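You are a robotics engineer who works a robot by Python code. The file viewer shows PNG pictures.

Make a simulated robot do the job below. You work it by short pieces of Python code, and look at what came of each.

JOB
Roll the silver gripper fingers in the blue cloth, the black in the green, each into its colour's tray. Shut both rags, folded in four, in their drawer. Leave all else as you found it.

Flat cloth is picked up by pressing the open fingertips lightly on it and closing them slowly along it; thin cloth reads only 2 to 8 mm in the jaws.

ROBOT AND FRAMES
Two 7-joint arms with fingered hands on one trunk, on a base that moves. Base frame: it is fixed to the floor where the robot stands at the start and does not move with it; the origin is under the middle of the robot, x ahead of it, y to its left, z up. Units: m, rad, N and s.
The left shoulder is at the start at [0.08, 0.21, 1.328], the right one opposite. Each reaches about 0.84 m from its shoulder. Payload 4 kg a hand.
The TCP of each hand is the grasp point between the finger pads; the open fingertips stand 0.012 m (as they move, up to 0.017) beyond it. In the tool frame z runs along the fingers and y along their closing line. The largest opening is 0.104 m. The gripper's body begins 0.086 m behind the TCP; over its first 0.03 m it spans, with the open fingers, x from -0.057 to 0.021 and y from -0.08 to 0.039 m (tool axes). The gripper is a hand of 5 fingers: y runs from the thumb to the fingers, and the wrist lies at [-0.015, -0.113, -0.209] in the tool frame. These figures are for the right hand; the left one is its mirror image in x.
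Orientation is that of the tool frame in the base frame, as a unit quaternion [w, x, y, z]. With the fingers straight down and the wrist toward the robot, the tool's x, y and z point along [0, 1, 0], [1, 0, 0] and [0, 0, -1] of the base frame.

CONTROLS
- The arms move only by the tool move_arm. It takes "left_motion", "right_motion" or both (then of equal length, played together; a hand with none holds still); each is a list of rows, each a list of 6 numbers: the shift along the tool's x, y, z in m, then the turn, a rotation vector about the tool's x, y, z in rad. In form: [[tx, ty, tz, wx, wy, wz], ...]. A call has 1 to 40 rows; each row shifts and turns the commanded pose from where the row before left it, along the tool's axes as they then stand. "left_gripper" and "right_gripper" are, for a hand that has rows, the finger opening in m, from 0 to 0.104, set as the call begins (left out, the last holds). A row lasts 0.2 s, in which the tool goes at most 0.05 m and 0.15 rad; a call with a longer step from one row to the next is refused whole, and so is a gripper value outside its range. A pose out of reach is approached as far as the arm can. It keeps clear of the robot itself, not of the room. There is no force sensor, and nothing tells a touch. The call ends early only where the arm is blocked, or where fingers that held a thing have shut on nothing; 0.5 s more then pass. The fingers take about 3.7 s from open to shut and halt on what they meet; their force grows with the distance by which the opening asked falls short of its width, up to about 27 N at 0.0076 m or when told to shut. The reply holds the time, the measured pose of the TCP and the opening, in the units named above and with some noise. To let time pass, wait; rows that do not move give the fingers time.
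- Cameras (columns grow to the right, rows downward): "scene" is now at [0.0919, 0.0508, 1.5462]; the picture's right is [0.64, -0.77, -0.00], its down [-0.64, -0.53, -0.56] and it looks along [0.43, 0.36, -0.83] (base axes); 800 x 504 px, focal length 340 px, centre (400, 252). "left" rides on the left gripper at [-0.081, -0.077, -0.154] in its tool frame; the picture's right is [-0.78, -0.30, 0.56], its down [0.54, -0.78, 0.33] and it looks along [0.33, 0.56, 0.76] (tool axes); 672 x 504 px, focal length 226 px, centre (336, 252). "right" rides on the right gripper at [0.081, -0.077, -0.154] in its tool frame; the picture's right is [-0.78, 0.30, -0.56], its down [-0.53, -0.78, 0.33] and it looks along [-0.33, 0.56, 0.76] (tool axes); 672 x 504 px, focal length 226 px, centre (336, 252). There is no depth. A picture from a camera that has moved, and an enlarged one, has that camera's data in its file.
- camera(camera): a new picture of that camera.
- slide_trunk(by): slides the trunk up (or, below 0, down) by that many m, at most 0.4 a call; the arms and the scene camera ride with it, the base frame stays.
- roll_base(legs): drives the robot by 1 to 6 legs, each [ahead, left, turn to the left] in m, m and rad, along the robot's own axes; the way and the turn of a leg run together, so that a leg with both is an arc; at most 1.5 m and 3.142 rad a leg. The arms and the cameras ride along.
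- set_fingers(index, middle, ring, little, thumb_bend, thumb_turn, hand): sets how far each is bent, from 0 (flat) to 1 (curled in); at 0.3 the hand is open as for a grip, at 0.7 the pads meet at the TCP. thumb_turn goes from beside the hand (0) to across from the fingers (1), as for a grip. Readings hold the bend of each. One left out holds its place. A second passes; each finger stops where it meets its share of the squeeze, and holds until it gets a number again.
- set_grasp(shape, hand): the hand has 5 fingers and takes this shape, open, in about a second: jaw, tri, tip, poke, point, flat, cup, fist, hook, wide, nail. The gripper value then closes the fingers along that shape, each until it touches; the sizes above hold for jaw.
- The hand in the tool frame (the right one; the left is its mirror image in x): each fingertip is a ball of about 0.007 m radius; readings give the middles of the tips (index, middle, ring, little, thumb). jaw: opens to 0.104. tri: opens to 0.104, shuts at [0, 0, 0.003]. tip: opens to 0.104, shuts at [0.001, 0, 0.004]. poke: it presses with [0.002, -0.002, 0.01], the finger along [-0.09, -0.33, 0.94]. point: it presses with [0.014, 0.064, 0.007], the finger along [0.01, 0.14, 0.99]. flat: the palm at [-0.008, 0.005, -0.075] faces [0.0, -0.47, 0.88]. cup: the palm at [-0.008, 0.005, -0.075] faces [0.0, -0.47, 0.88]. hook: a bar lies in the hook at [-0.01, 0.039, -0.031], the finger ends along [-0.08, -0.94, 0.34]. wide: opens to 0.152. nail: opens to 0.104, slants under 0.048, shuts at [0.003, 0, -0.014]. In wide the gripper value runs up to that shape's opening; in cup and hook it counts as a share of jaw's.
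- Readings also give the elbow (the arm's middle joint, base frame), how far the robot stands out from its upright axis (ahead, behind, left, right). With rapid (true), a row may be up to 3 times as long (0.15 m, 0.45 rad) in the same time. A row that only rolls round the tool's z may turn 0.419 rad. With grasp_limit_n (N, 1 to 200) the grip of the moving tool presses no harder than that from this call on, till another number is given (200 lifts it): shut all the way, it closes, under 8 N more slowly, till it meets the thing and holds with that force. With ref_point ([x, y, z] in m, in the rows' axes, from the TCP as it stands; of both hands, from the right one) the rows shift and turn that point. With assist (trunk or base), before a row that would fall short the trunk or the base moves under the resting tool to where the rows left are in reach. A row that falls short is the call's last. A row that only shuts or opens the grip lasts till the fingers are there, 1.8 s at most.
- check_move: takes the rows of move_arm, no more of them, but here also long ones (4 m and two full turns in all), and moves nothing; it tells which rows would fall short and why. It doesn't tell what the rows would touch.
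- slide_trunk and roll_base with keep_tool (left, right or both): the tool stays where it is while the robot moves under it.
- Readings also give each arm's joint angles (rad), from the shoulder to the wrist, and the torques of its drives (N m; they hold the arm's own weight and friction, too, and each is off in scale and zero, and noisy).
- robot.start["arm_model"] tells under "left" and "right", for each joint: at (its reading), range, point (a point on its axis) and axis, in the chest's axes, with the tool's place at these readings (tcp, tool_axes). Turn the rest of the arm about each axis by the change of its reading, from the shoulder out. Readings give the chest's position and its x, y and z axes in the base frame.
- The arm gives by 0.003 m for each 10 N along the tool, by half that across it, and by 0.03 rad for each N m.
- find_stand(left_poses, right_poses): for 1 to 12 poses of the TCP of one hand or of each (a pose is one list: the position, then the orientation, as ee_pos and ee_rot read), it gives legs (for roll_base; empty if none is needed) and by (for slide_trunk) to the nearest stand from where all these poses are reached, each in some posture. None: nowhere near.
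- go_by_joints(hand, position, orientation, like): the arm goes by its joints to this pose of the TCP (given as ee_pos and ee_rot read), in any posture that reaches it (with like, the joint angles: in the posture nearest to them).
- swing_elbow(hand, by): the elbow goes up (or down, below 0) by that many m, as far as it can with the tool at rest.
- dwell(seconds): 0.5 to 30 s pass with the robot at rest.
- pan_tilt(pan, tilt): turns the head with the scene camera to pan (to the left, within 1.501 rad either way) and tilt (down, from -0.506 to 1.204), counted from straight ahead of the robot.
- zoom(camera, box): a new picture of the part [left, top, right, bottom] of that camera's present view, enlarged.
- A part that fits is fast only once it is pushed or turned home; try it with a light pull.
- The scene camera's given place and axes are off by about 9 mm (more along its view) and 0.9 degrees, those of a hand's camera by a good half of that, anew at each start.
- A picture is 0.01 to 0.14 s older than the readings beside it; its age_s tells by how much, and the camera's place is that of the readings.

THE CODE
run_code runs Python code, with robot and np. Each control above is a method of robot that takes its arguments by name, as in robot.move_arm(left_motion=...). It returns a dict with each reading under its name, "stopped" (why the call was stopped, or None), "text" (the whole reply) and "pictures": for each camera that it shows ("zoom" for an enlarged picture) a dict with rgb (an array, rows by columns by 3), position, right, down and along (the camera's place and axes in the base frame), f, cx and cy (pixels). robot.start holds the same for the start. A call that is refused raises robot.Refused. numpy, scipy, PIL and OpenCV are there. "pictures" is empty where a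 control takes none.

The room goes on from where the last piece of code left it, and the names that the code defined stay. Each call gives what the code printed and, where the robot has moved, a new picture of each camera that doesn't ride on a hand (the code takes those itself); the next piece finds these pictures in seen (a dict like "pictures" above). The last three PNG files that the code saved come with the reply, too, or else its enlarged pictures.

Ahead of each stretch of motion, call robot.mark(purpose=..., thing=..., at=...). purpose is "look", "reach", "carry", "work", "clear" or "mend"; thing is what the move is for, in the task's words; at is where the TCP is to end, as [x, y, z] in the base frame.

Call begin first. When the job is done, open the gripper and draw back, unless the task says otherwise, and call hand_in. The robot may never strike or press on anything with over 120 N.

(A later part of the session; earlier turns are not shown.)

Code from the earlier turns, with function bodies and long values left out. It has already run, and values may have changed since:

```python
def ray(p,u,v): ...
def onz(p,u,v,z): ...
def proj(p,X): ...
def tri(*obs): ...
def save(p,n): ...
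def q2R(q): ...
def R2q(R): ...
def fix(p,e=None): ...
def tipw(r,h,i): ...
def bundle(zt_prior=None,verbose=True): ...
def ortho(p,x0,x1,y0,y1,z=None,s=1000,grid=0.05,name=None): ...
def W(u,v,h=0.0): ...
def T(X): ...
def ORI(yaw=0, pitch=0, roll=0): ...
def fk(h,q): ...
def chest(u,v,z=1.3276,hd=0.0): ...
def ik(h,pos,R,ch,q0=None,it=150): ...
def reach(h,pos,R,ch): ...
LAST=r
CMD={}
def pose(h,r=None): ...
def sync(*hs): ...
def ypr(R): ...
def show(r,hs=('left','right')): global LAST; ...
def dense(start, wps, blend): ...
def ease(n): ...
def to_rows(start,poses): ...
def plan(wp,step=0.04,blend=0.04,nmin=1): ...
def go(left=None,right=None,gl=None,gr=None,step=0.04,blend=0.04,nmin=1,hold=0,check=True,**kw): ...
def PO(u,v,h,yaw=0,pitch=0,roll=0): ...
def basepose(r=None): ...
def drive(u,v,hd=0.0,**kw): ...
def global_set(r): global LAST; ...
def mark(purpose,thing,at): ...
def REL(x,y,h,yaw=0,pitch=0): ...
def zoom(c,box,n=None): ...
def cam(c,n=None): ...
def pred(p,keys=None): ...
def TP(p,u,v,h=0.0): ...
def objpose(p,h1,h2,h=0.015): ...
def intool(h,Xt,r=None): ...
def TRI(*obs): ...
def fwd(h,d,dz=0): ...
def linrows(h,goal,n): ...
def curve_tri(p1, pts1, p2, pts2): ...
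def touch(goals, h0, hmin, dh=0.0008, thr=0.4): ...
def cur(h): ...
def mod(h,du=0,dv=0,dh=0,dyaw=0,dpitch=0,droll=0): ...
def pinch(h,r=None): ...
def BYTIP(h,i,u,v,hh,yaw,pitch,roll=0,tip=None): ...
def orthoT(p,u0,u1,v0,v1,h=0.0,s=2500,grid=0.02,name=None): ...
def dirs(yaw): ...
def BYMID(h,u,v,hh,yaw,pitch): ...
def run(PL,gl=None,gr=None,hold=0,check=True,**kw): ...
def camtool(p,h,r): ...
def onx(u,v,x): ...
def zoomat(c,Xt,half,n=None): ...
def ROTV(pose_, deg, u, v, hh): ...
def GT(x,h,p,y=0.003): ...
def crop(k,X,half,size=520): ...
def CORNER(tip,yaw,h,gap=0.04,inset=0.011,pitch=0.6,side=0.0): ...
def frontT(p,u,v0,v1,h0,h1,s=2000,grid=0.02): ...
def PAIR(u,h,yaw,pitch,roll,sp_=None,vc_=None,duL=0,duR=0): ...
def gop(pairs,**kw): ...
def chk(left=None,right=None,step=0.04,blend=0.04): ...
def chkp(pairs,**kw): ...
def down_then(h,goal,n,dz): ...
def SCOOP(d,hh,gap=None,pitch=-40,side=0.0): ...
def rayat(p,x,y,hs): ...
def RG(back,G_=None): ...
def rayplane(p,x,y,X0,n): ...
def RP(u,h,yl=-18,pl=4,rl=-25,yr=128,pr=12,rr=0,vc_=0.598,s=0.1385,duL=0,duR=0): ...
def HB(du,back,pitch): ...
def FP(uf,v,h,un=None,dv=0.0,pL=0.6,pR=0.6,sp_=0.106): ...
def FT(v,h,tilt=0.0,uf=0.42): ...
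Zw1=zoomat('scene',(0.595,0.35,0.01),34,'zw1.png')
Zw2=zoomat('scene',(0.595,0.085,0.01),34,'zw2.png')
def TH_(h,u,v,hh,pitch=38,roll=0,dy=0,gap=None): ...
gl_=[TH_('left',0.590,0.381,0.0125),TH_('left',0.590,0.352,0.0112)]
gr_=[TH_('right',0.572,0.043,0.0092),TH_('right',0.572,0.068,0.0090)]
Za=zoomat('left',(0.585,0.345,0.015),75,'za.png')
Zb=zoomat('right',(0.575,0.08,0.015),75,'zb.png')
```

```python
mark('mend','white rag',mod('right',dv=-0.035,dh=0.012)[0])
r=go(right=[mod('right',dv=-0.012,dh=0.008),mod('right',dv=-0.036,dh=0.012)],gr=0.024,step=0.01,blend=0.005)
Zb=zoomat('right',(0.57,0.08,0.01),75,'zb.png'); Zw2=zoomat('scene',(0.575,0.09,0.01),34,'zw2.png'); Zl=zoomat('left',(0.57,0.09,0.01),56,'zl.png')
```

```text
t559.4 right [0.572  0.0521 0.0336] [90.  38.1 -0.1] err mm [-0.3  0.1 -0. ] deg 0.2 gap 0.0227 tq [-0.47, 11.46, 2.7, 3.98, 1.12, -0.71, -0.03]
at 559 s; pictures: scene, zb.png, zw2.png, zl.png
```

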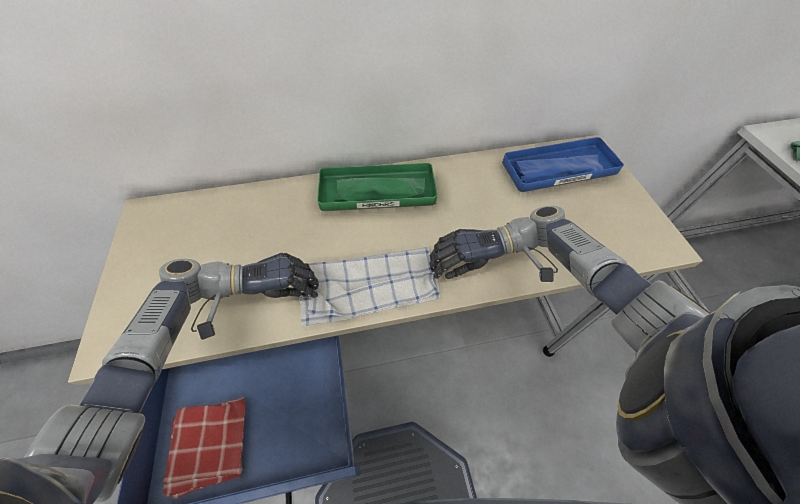

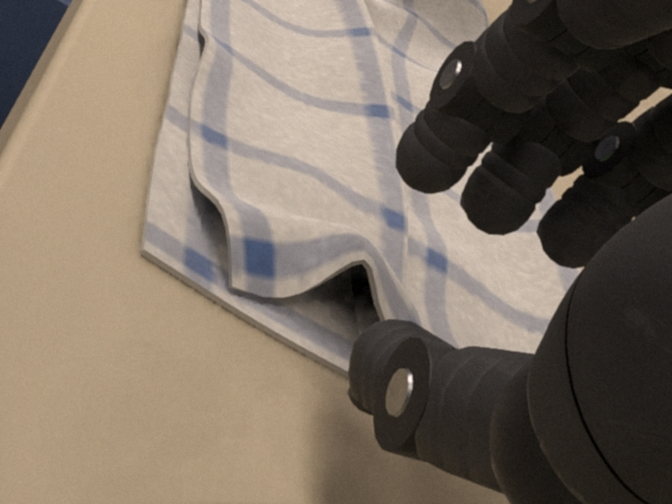

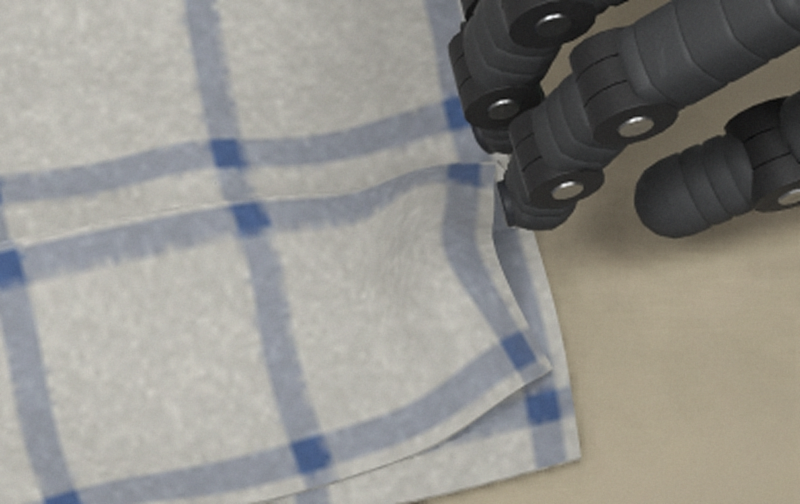

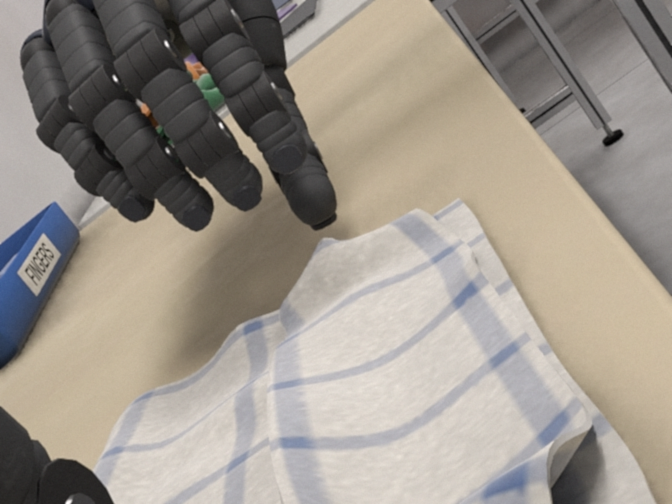

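```python
print('crest',TRI((Zb,365,263),(Zw2,493,232),(Zl,325,238)))
print('corner',TRI((Zb,233,290),(Zw2,550,372)))
print('r1',TRI((Zb,398,310),(Zw2,464,173)))
for px in [(280,298),(310,288),(340,272),(375,290),(385,320)]: print(px,[np.round(TP(Zb,*px,h),4) for h in (0.004,0.01,0.016)])
print('near-edge arch',TRI((Zb,222,215),(Zw2,480,420)),TRI((Zb,222,215),(Zw2,440,445)))
print([np.round(T(tipw(LAST,'right',i)),4) for i in range(5)])
```

```text
crest (array([0.573 , 0.0733, 0.0144]), [[-1.2, 1.5], [-0.4, 4.7], [-3.5, -0.4]])
corner (array([ 0.5513,  0.0663, -0.0013]), [[-4.9, -0.7], [-0.8, -4.9]])
r1 (array([0.5885, 0.0746, 0.0092]), [[8.6, 1.5], [-0.3, 9.5]])
(280, 298) [array([0.5598, 0.064 , 0.004 ]), array([0.5556, 0.0544, 0.01  ]), array([0.5515, 0.0448, 0.016 ])]
(310, 288) [array([0.5671, 0.0726, 0.004 ]), array([0.5625, 0.0625, 0.01  ]), array([0.558 , 0.0524, 0.016 ])]
(340, 272) [array([0.5754, 0.0844, 0.004 ]), array([0.5703, 0.0737, 0.01  ]), array([0.5652, 0.0629, 0.016 ])]
(375, 290) [array([0.5851, 0.0853, 0.004 ]), array([0.5794, 0.0744, 0.01  ]), array([0.5738, 0.0636, 0.016 ])]
(385, 320) [array([0.5869, 0.0762, 0.004 ]), array([0.5812, 0.0659, 0.01  ]), array([0.5754, 0.0556, 0.016 ])]
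near-edge arch (array([0.5439, 0.0827, 0.0019]), [[-10.6, -1.7], [-1.9, -11.3]]) (array([ 0.5445,  0.0903, -0.0031]), [[-18.6, -3.0], [-3.2, -20.7]])
[array([0.5666, 0.0693, 0.0418]), array([0.5837, 0.0696, 0.0423]), array([0.6   , 0.0664, 0.0451]), array([0.615 , 0.0607, 0.0564]), array([0.5715, 0.0383, 0.0184])]
at 559 s; pictures: none, as the robot has not moved
```

```python
mark('work','white rag',W(0.612,0.35,0.078))
def TR(u,v,hh,yaw=20,pitch=45,gap=0.024): return BYTIP('right',4,u,v,hh,yaw,pitch,0,tip=np.array([0,-(gap/2+0.007),0.003]))
gl_=[PO(0.598,0.346,0.05,-90,38),PO(0.612,0.35,0.078,-90,38)]
gr_=[PO(0.53,0.06,0.07,65,40),TR(0.495,0.17,0.035,30),TR(0.50,0.225,0.02,25)]
print(chk(gl_,gr_,step=0.03))
r=go(left=gl_,right=gr_,step=0.03,blend=0.03)
Zb=zoomat('right',(0.56,0.25,0.02),170,'zb.png'); Zw=zoomat('scene',(0.58,0.225,0.02),110,'zw.png'); Za=zoomat('left',(0.56,0.28,0.03),150,'za.png')
```

```text
(True, 15, '')
t564.7 left [0.6122 0.3512 0.0783] [-90.1  37.9   0. ] err mm [0.2 1.2 0.3] deg 0.1 gap 0.0 tq [-0.07, 9.84, 2.66, 4.47, 1.25, -0.31, 0.03]
t564.7 right [0.5099 0.2301 0.0359] [25.3 44.7 -0.1] err mm [-0.4  0.3  0.3] deg 0.4 gap 0.0227 tq [-0.54, -5.59, -2.54, 4.06, 0.97, -1.06, -0.1]
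at 565 s; pictures: scene, zb.png, zw.png, za.png
```

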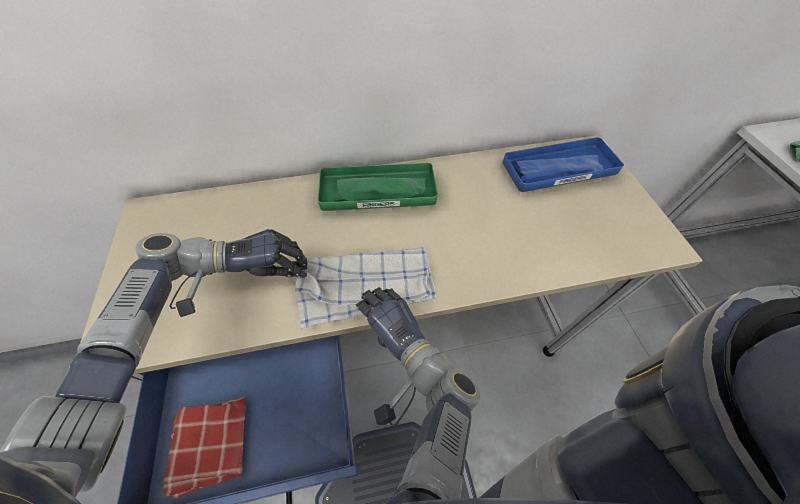

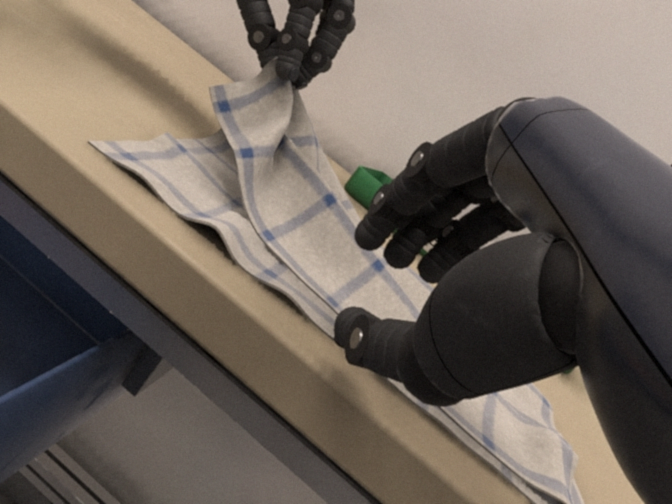

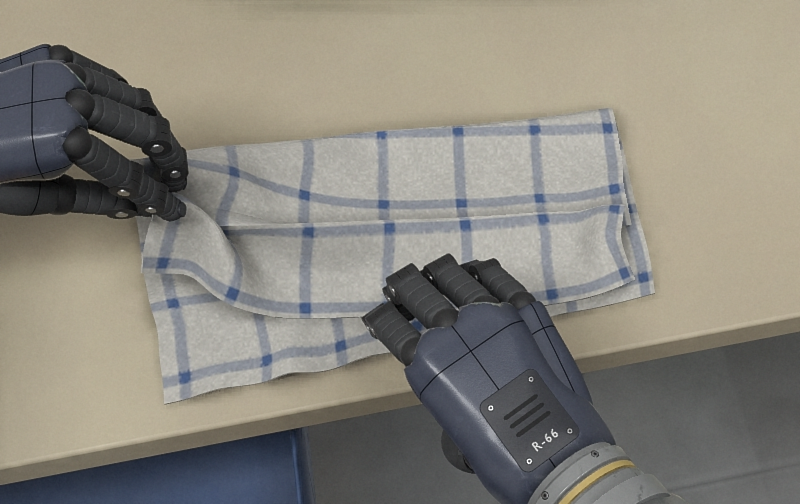

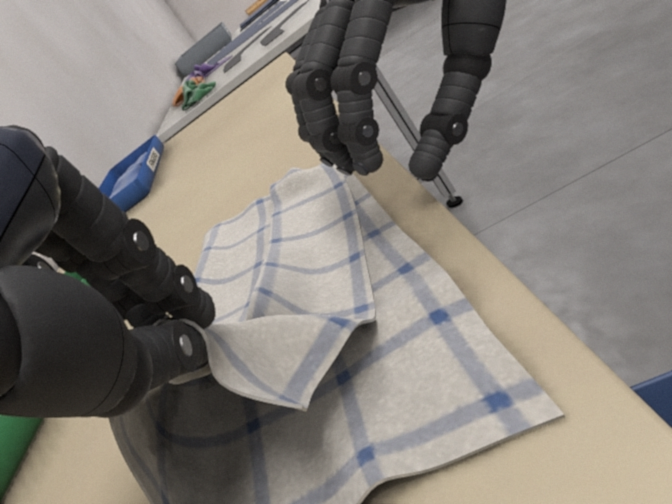

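```python
print(TP(Zw,634,280,0.002),TP(Zw,655,293,0.001),TP(Zw,621,228,0.014),TP(Zw,165,404,0.001))
mark('reach','white rag',W(0.578,0.10,0.012))
r=go(right=[PO(0.53,0.16,0.055,20,22),PO(0.578,0.10,0.042,10,0.6)],gr=0.03,step=0.035,blend=0.03)
Zb=zoomat('right',(0.575,0.095,0.01),80,'zb.png'); Zl=zoomat('left',(0.575,0.095,0.01),56,'zl.png'); Zw2=zoomat('scene',(0.575,0.10,0.01),34,'zw2.png')
```

```text
[0.5429 0.0866 0.002 ] [0.5322 0.076  0.001 ] [0.5736 0.088  0.014 ] [0.5201 0.3731 0.001 ]
t567.1 right [0.578  0.1004 0.0426] [10.   0.2 -0. ] err mm [0.  0.4 0.6] deg 0.4 gap 0.028 tq [-0.45, -5.69, -3.67, 4.68, 0.53, 0.39, -0.03]
at 567 s; pictures: scene, zb.png, zl.png, zw2.png
```

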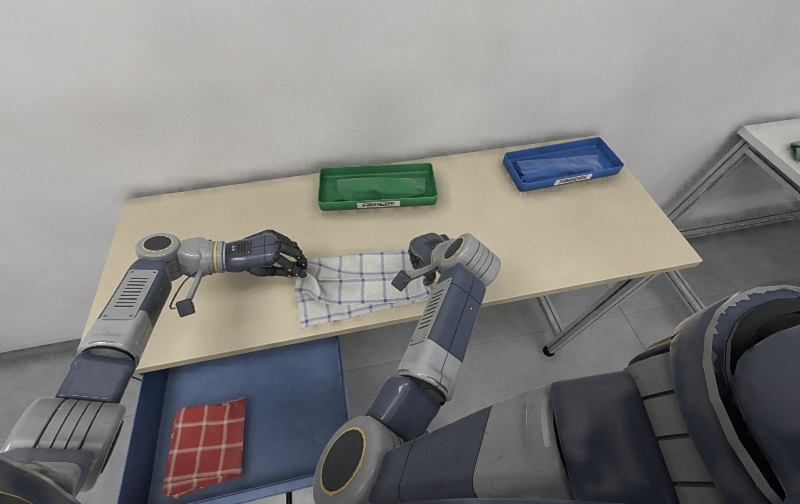

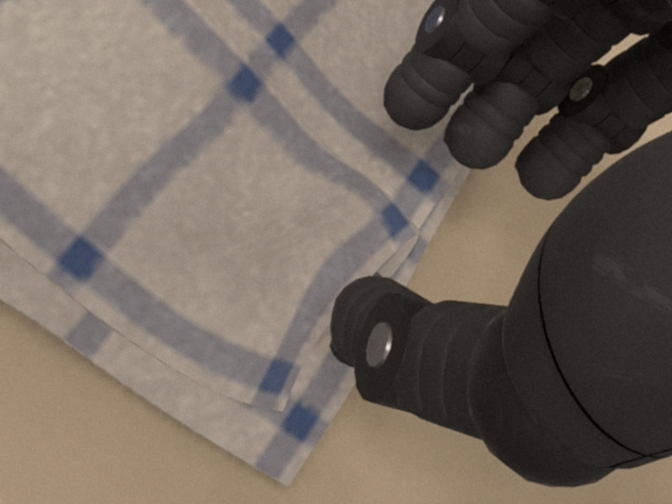

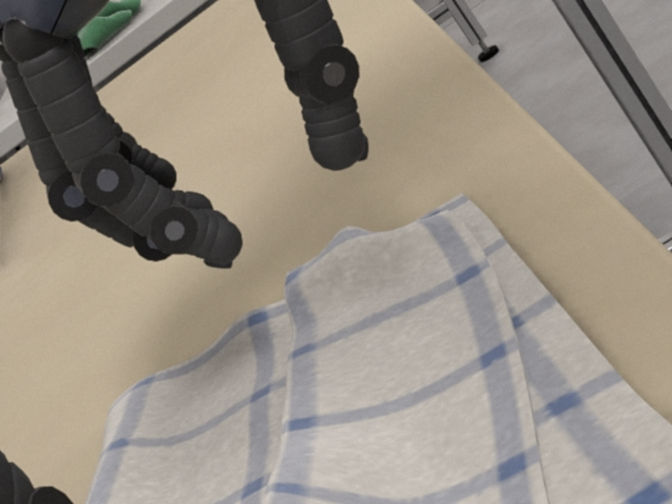

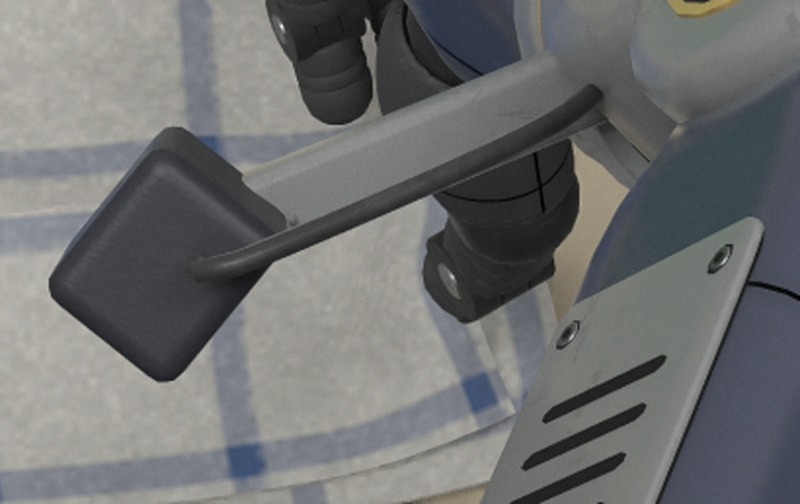

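```python
print('r1c6',TRI((Zb,395,219),(Zl,292,278))); print('r2c6',TRI((Zb,423,177),(Zl,258,318))); print('r0c6',TRI((Zb,278,377),(Zw2,478,392))); print('crest',TRI((Zb,345,272),(Zl,350,229))); print('corner',TRI((Zb,284,410),(Zw2,516,413)))
print('r1c5',TRI((Zb,245,83),(Zl,297,352)),'bottom corner',TP(Zb,289,486,0.001))
```

```text
r1c6 (array([0.5916, 0.086 , 0.008 ]), [[1.0, -1.0], [1.0, 0.0]])
r2c6 (array([0.6092, 0.0817, 0.0014]), [[0.3, -0.3], [0.3, 0.1]])
r0c6 (array([0.5463, 0.0926, 0.0076]), [[-1.2, 0.4], [0.6, -1.4]])
crest (array([0.5687, 0.0938, 0.0145]), [[-4.5, 4.8], [-4.5, 0.7]])
corner (array([0.5436, 0.0853, 0.0013]), [[-1.5, 0.5], [0.7, -1.7]])
r1c5 (array([0.5964, 0.1326, 0.004 ]), [[3.5, -3.5], [3.8, -0.2]]) bottom corner [0.5326 0.076  0.001 ]
at 567 s; pictures: none, as the robot has not moved
```

```python
r=go(right=[PO(0.570,0.0965,0.025,3,1.5),PO(0.570,0.0965,0.0112,3,1.5)],gr=0.025,step=0.008,blend=0.005)
print([np.round(T(tipw(LAST,'right',i)),4) for i in range(5)])
r=run({'right':linrows('right',CMD['right'],1)},gr=0.0,hold=6,grasp_limit_n=14)
print(pinch('right'),LAST['right_bend'])
Zb=zoomat('right',(0.57,0.095,0.01),66,'zb.png'); Zl=zoomat('left',(0.575,0.095,0.01),56,'zl.png')
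```

```text
t569.1 right [0.5696 0.0965 0.0113] [3.  1.4 0.1] err mm [-0.4  0.   0.1] deg 0.2 gap 0.0248 tq [-0.8, -4.69, -2.96, 5.41, 0.47, 0.6, -0.1]
[array([0.5898, 0.1038, 0.0074]), array([0.5901, 0.086 , 0.0073]), array([0.5906, 0.0705, 0.0117]), array([0.593 , 0.0553, 0.0239]), array([0.549 , 0.0958, 0.0076])]
t572.1 right [0.5695 0.0968 0.0122] [3.  1.4 0.1] err mm [-0.5  0.3  1. ] deg 0.2 gap 0.0 tq [-0.12, -4.36, -2.59, 4.86, 0.2, 0.53, -0.09]
[0.011  0.0151] [0.71, 0.7, 0.72, 0.72, 0.7, 1.0]
at 572 s; pictures: scene, zb.png, zl.png
```

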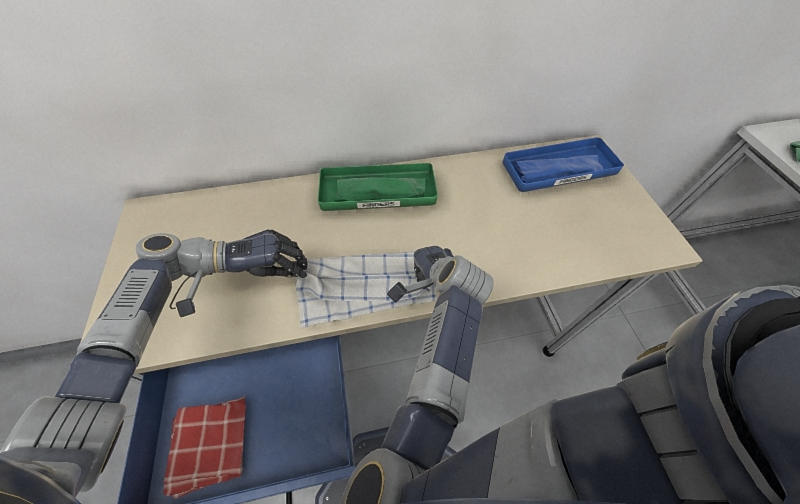

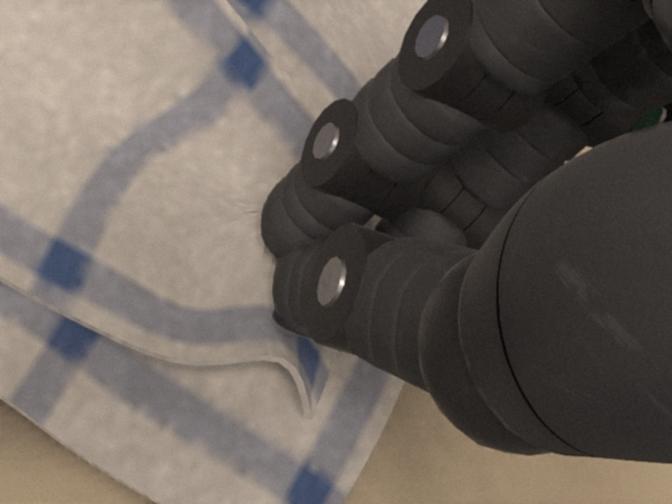

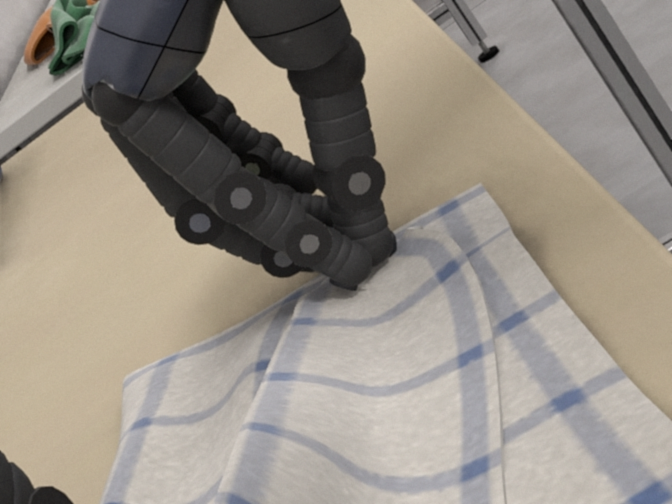

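```python
r=go(right=[mod('right',dh=0.03,dv=-0.004)],step=0.01)
print(pinch('right'),LAST['right_bend'])
Zb=zoomat('right',(0.57,0.095,0.025),90,'zb.png'); Zl=zoomat('left',(0.575,0.095,0.02),70,'zl.png')
```

```text
t573.3 right [0.5699 0.0927 0.0417] [3.  1.5 0.2] err mm [-0.1  0.2  0.5] deg 0.2 gap 0.0 tq [-0.76, -4.62, -3.57, 5.37, 0.41, 0.53, -0.02]
[0.0107 0.0156] [0.7, 0.7, 0.72, 0.72, 0.7, 1.0]
at 573 s; pictures: scene, zb.png, zl.png
```

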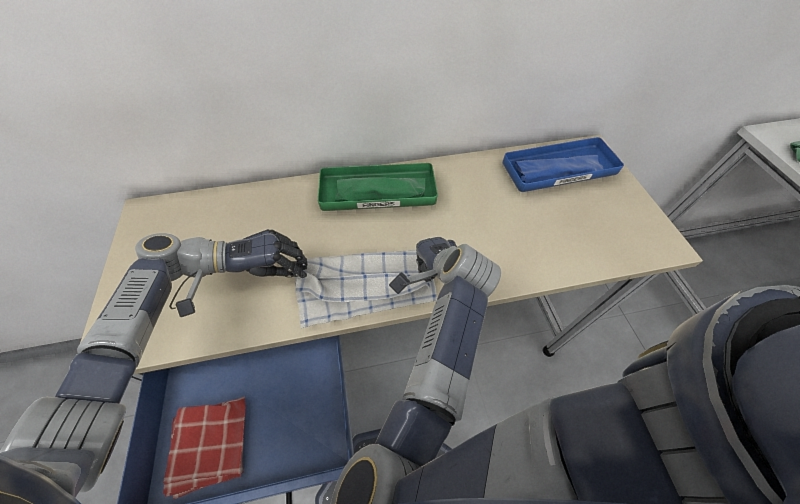

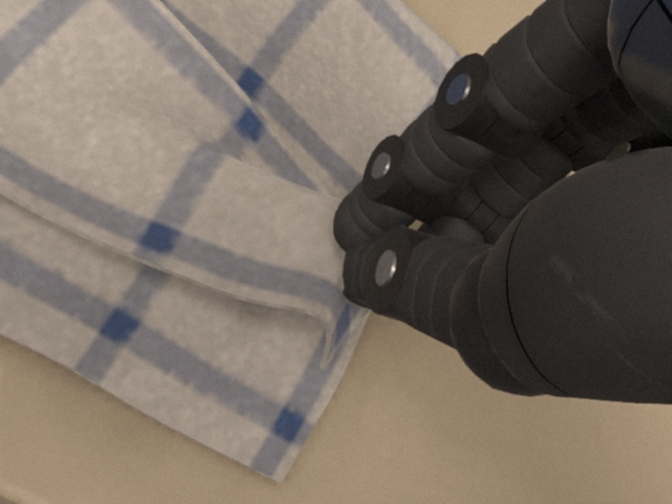

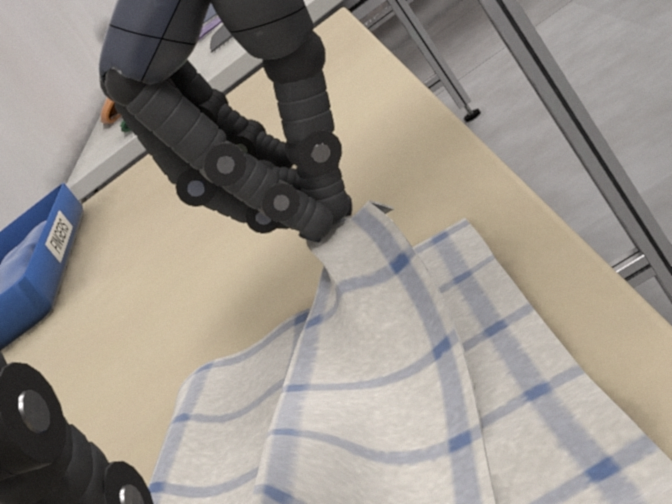

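```python
mark('work','white rag',W(0.685,0.08,0.12))
r=go(left=[PO(0.645,0.351,0.092,-90,38),PO(0.682,0.351,0.092,-90,38)],right=[PO(0.625,0.083,0.105,5,1.5),PO(0.685,0.079,0.122,8,1.5)],step=0.014,blend=0.02)
for h in ('left','right'): print(pinch(h))
Zw=zoomat('scene',(0.61,0.225,0.04),125,'zw.png'); Za=cam('left','za.png'); Zb=cam('right','zb.png')
```

```text
t578.1 left [0.6825 0.3521 0.0925] [-90.1  37.8  -0.1] err mm [0.5 1.1 0.5] deg 0.3 gap 0.0 tq [-0.07, 13.1, 2.06, 3.96, 1.21, -0.46, 0.02]
t578.1 right [0.6845 0.0789 0.122 ] [ 7.7  1.7 -0.1] err mm [-0.5 -0.1  0. ] deg 0.4 gap 0.0 tq [-0.79, 10.15, 2.96, 5.04, -0.22, 0.73, -0.03]
[0.0117 0.0155]
[0.0107 0.0156]
at 578 s; pictures: scene, zw.png, za.png, zb.png
```

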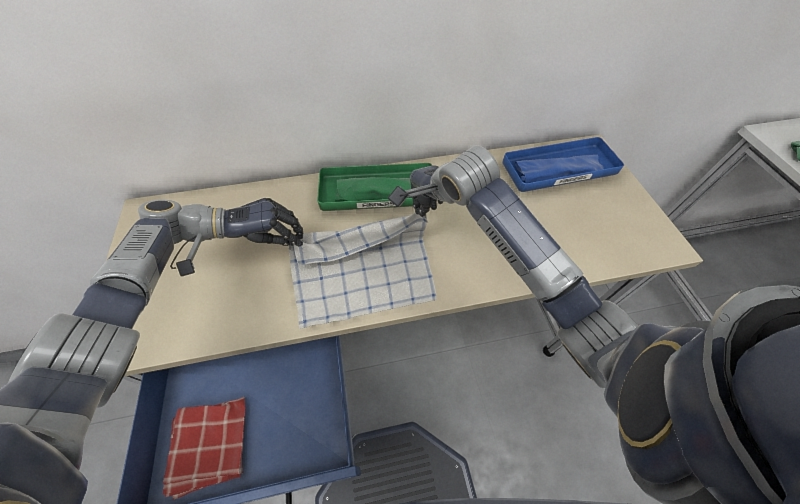

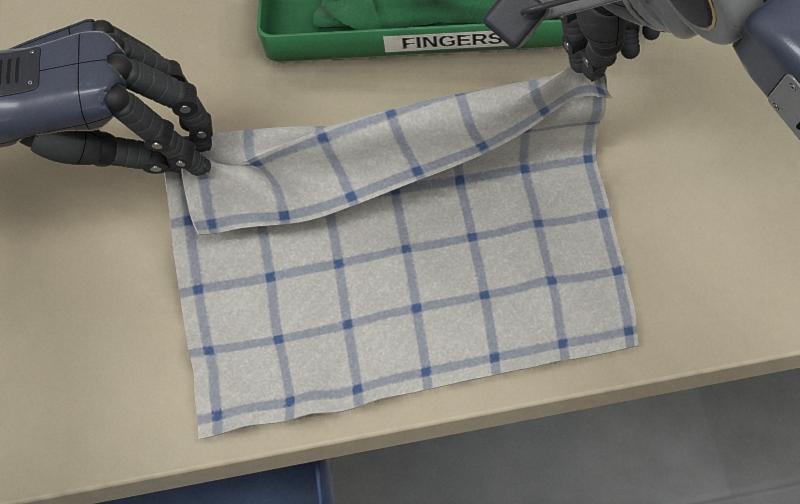

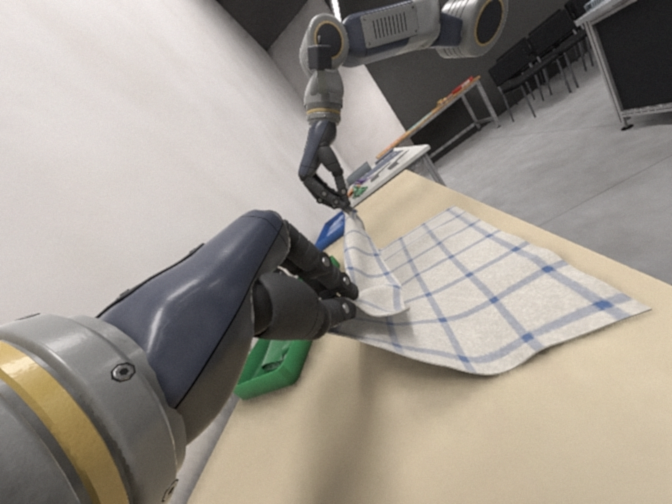

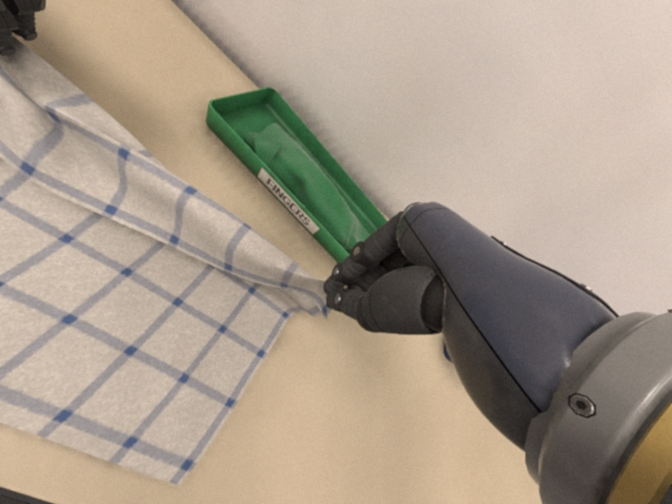

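```python
eL=TP(Zw,199,438,0.001); eR=TP(Zw,638,346,0.001); print(eL,eR,TP(Zb,178,485,0.001))
vL=eL[1]-0.019; vR=eR[1]+0.008; uL=eL[0]+0.058; uR=eR[0]+0.026; print(uL,vL,uR,vR,np.hypot(uL-uR,vL-vR))
Lp=[PO(uL+0.06,0.352,0.078,-90,38,-22),PO(uL+0.025,vL-0.002,0.052,-90,38,-25),PO(uL+0.009,vL-0.001,0.034,-90,38,-22)]
Rp=[PO(uR+0.072,0.080,0.10,8,1),PO(uR+0.035,vR,0.062,8,0),PO(uR+0.012,vR,0.035,8,0)]
print(chk(Lp,Rp,step=0.014,blend=0.015))
r=go(left=Lp,right=Rp,step=0.014,blend=0.015)
for h in ('left','right'): print(pinch(h))
Zw=zoomat('scene',(0.60,0.225,0.02),110,'zw.png'); Za=zoomat('left',(0.57,0.26,0.02),160,'za.png'); Zb=cam('right','zb.png')
```

```text
[0.5212 0.3762 0.001 ] [0.5279 0.0765 0.001 ] [0.5292 0.0772 0.001 ]
0.5792399658573543 0.3572469020835345 0.5539494371195143 0.08450912253461315 0.27390784442420685
(True, 16, '')
t581.9 left [0.5879 0.3577 0.0341] [-89.9  38.2 -22. ] err mm [-0.3  1.5  0.1] deg 0.3 gap 0.0 tq [0.1, 11.0, 2.07, 4.17, 1.06, -0.54, -0.03]
t581.9 right [0.5659 0.0852 0.0356] [ 8.  -0.2  0. ] err mm [-0.1  0.7  0.6] deg 0.2 gap 0.0 tq [-0.33, 0.85, -1.38, 6.3, 0.09, 0.69, -0.02]
[0.0117 0.0155]
[0.0114 0.0156]
at 582 s; pictures: scene, zw.png, za.png, zb.png
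```

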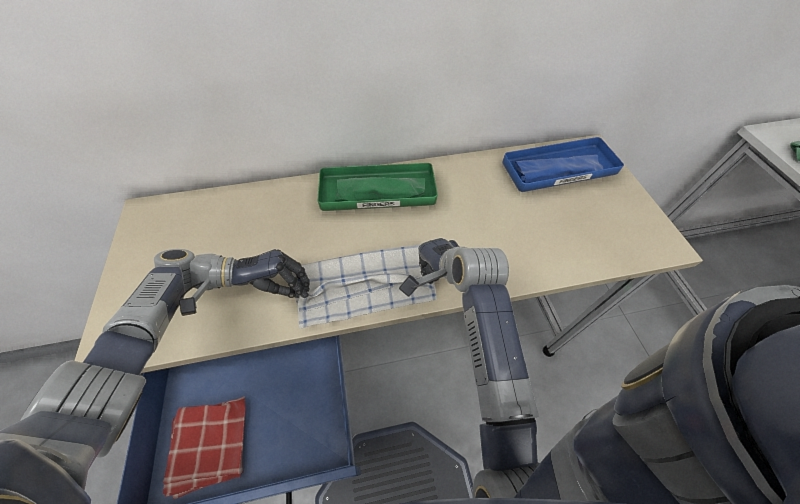

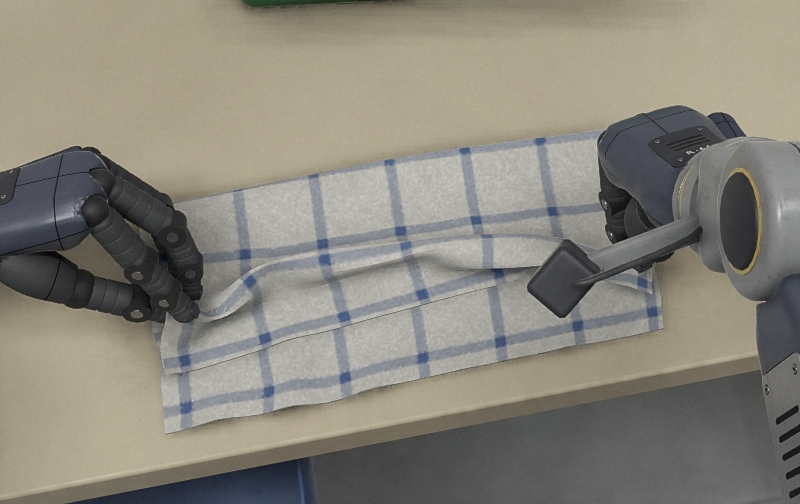

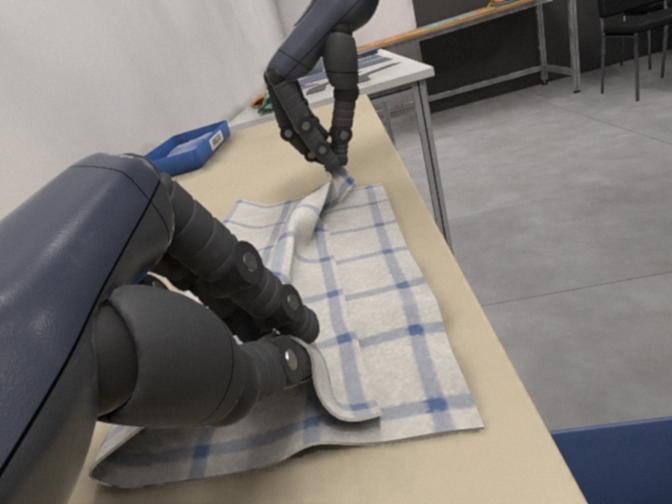

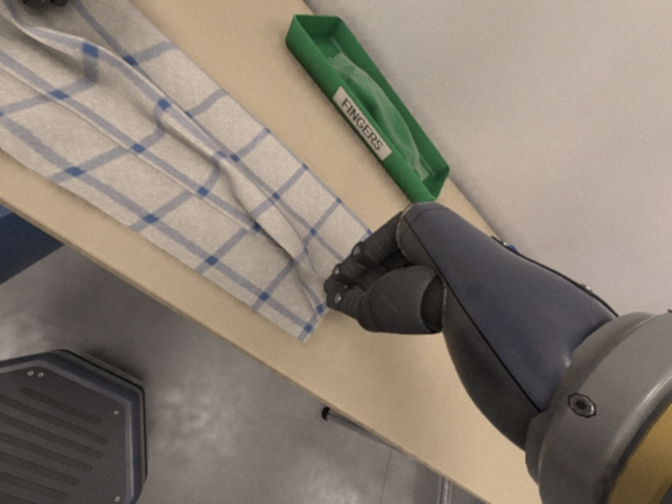

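```python
print(cur('left'),cur('right'))
p=cam('scene','s.png')
z=zoomat('scene',(0.6,0.22,0.0),130,'z.png')
```

```text
[np.float64(0.5882399658573543), np.float64(0.3562469020835345), np.float64(0.03400000000000003), np.float64(-90.0), np.float64(38.0), np.float64(-22.0)] [np.float64(0.5659494371195143), np.float64(0.08450912253461314), np.float64(0.03500000000000003), np.float64(8.0), np.float64(-0.0), np.float64(0.0)]
at 582 s; pictures: s.png, z.png
```

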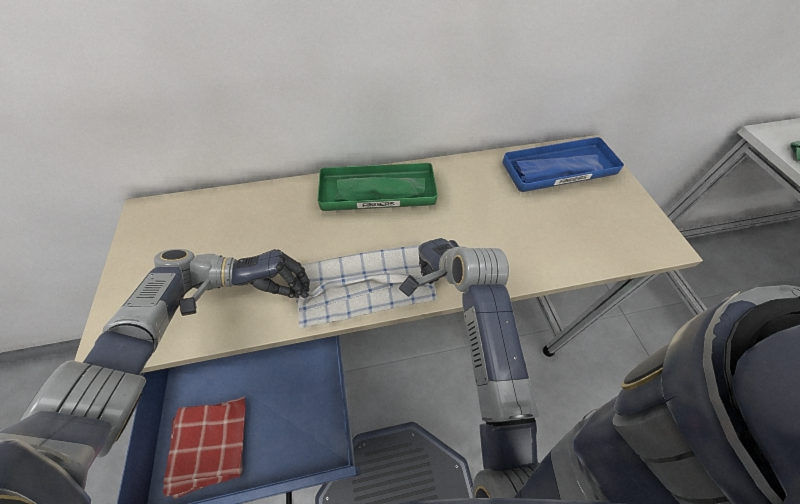

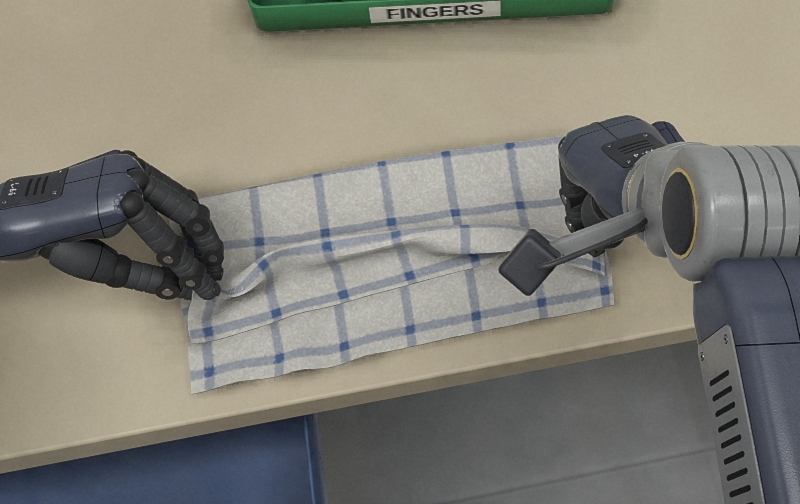

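```python
orthoT(z,0.48,0.74,0.02,0.42,h=0.004,name='o.png')
pl=cam('left','l.png'); pr=cam('right','r.png')
print(pinch('left'),pinch('right'))
```

```text
[0.0117 0.0155] [0.0114 0.0156]
at 582 s; pictures: o.png, l.png, r.png
```

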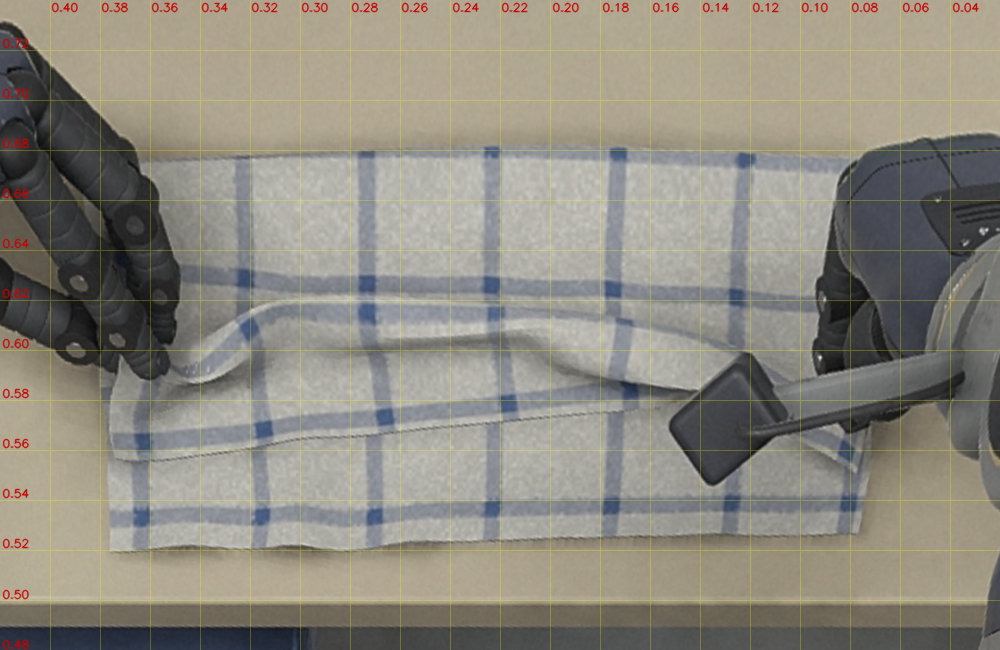

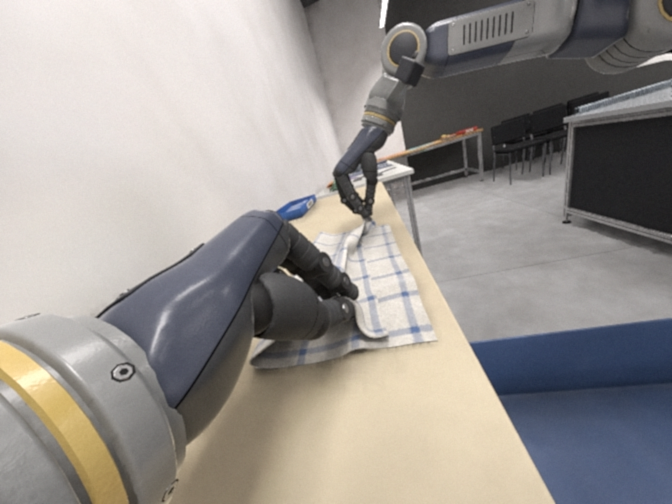

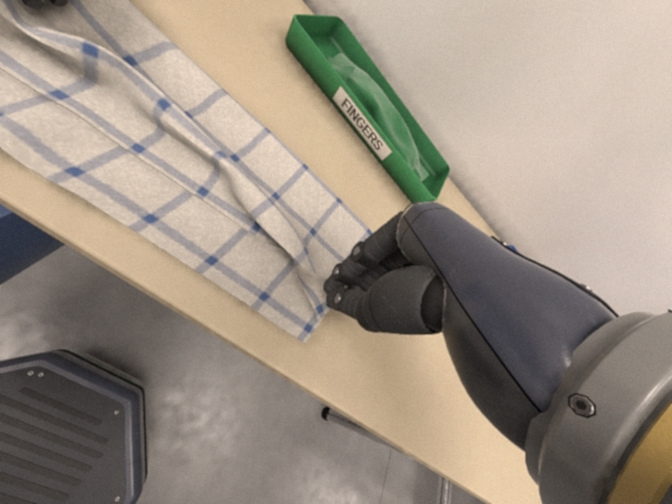

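```python
mark('work','white rag',W(0.590,0.360,0.052))
go(left=[PO(0.590,0.3605,0.052,-90,38,-22)],right=[PO(0.560,0.0805,0.052,8,0)],step=0.008)
print(pinch('left'),pinch('right'))
z=zoomat('scene',(0.6,0.22,0.0),130,'z.png')
orthoT(z,0.48,0.74,0.02,0.42,h=0.004,name='o.png')
pl=cam('left','l.png'); pr=cam('right','r.png')
```

```text
t583.0 left [0.5903 0.3616 0.0528] [-89.9  38.2 -22. ] err mm [0.3 1.1 0.8] deg 0.3 gap 0.0 tq [-0.11, 11.49, 2.32, 3.77, 1.12, -0.58, 0.04]
t583.0 right [0.5597 0.081  0.0525] [ 8.  -0.2  0. ] err mm [-0.3  0.5  0.5] deg 0.2 gap 0.0 tq [-0.52, 0.28, -0.94, 6.09, 0.24, 0.71, -0.09]
[0.0117 0.0155] [0.0114 0.0156]
at 583 s; pictures: scene, o.png, l.png, r.png
```

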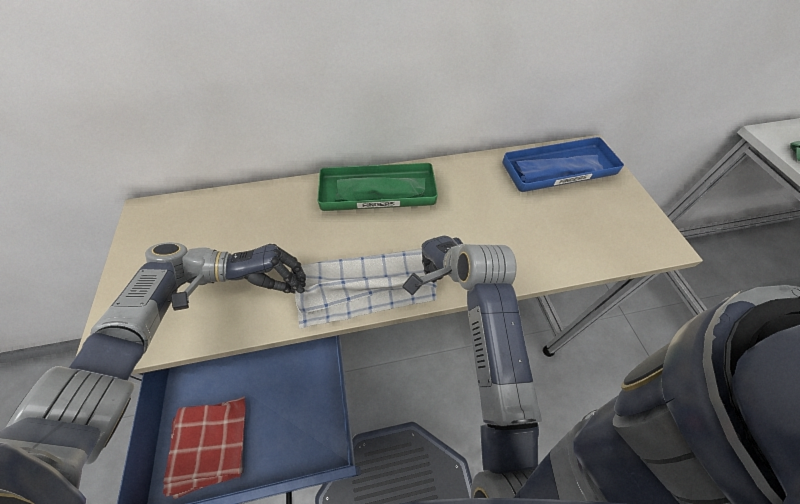

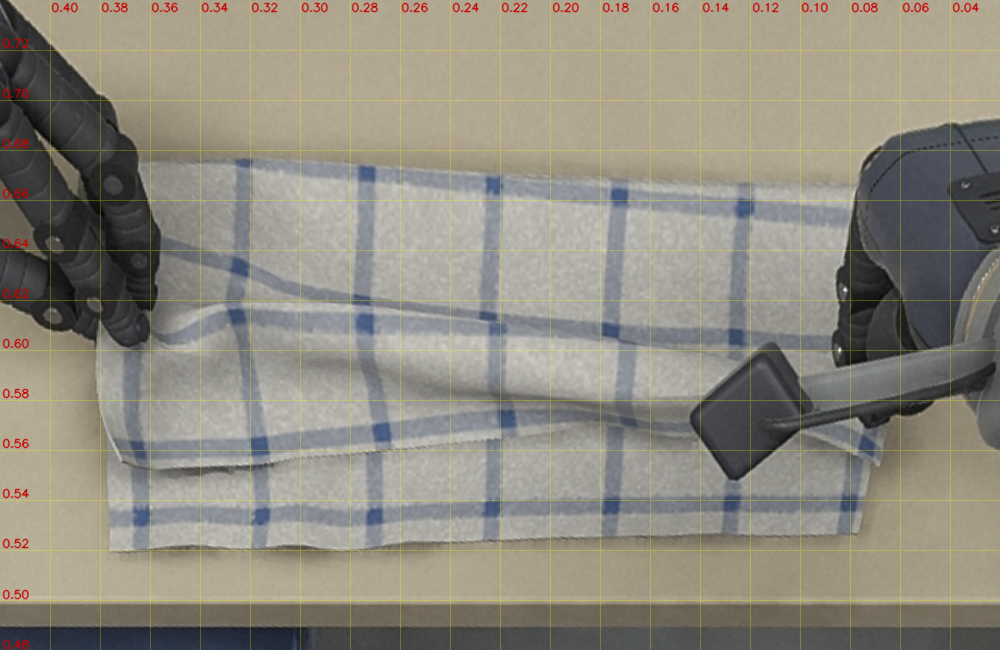

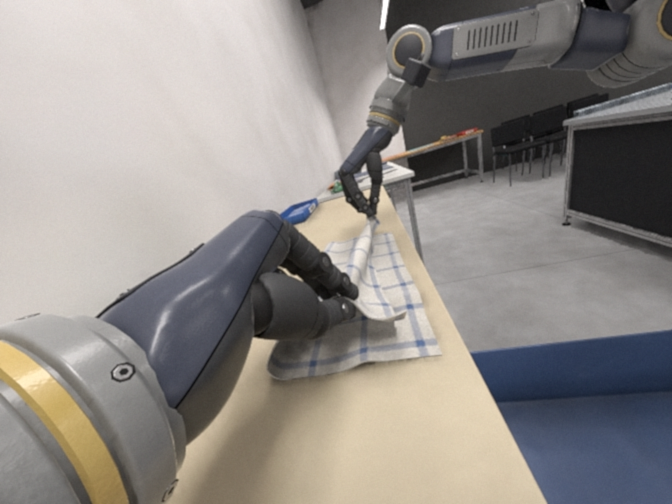

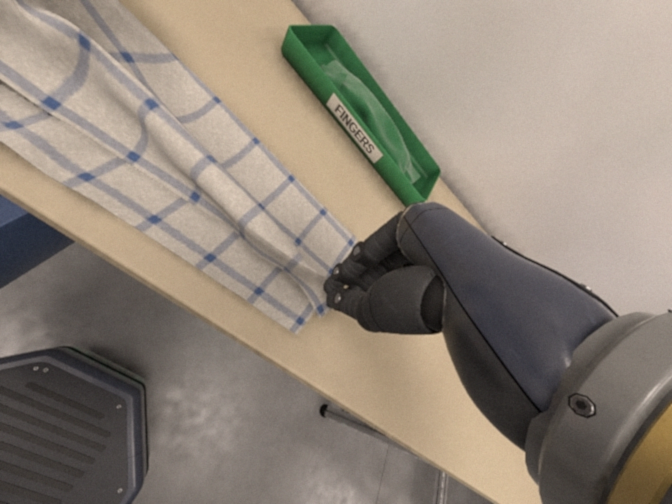

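```python
go(left=[PO(0.606,0.3645,0.072,-90,38,-24)],right=[PO(0.583,0.0775,0.074,8,0)],step=0.01)
print(pinch('left'),pinch('right'))
z=zoomat('scene',(0.6,0.22,0.0),130,'z.png')
orthoT(z,0.48,0.74,0.02,0.42,h=0.004,name='o.png')
pl=cam('left','l.png'); pr=cam('right','r.png')
```

```text
t584.7 left [0.6058 0.3656 0.0723] [-90.   38.  -23.6] err mm [-0.2  1.1  0.3] deg 0.4 gap 0.0 tq [0.03, 11.45, 2.17, 3.73, 1.17, -0.51, -0.02]
t584.7 right [0.583  0.078  0.0748] [ 8.  -0.2  0. ] err mm [0.  0.5 0.8] deg 0.2 gap 0.0 tq [-0.41, 2.99, 0.9, 5.83, -0.03, 0.8, -0.06]
[0.0119 0.015 ] [0.0094 0.0161]
at 585 s; pictures: scene, o.png, l.png, r.png
```

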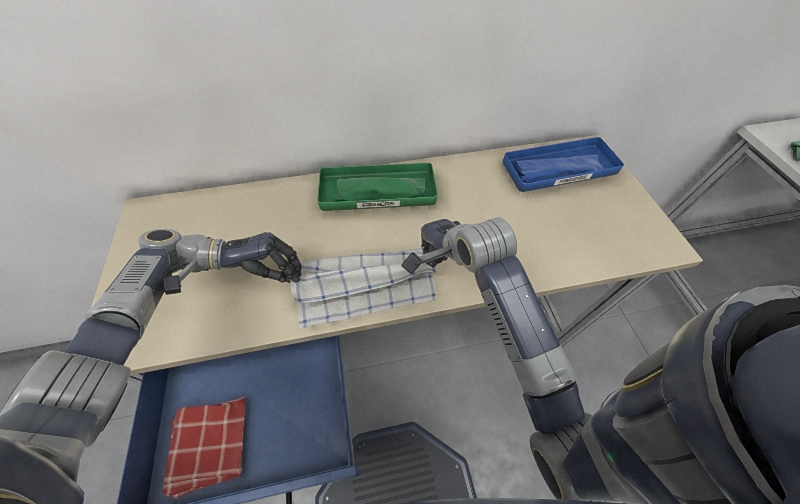

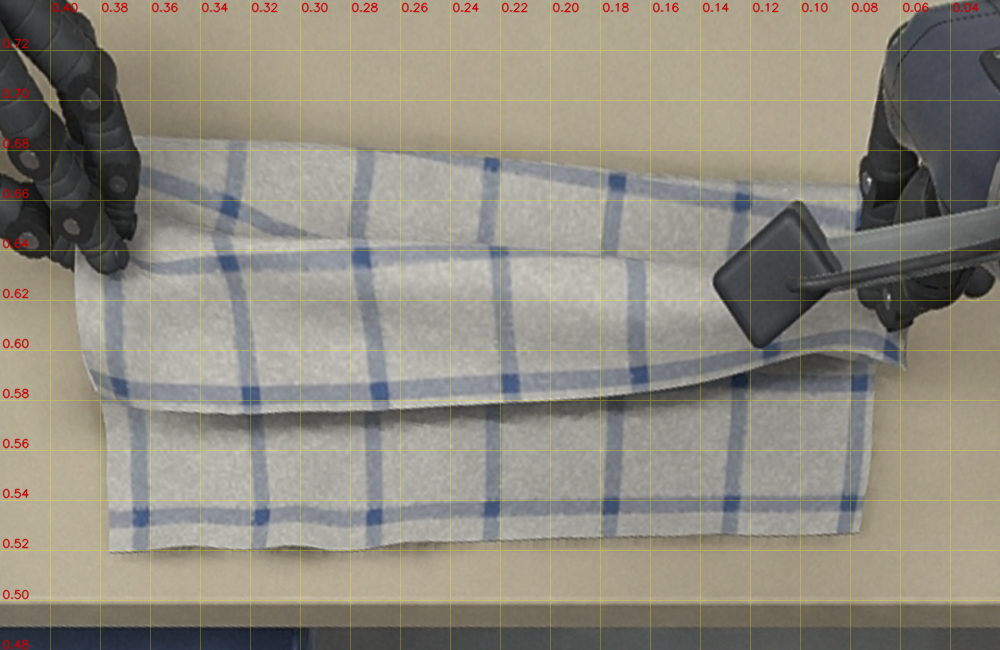

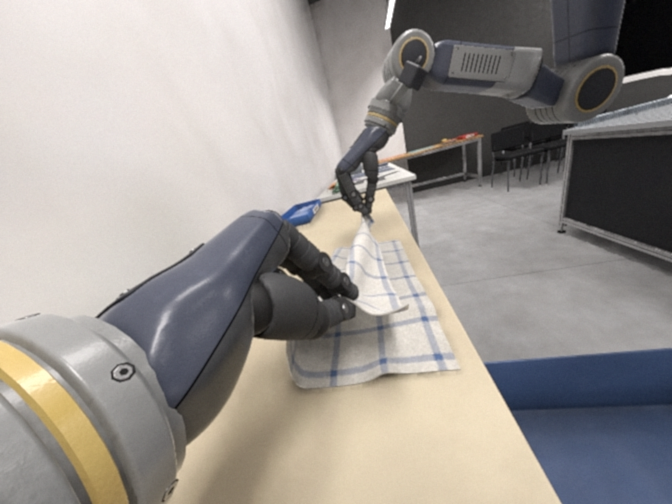

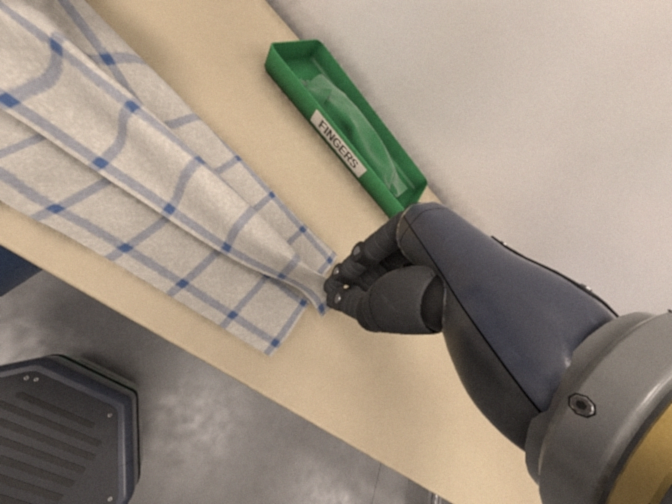

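```python
zr=zoom('right',[230,200,400,360],'zr.png')
zl=zoom('left',[300,170,430,290],'zl.png')
zs=zoomat('scene',(0.6,0.1,0.04),66,'zs.png')
```

```text
at 585 s; pictures: zr.png, zl.png, zs.png
```

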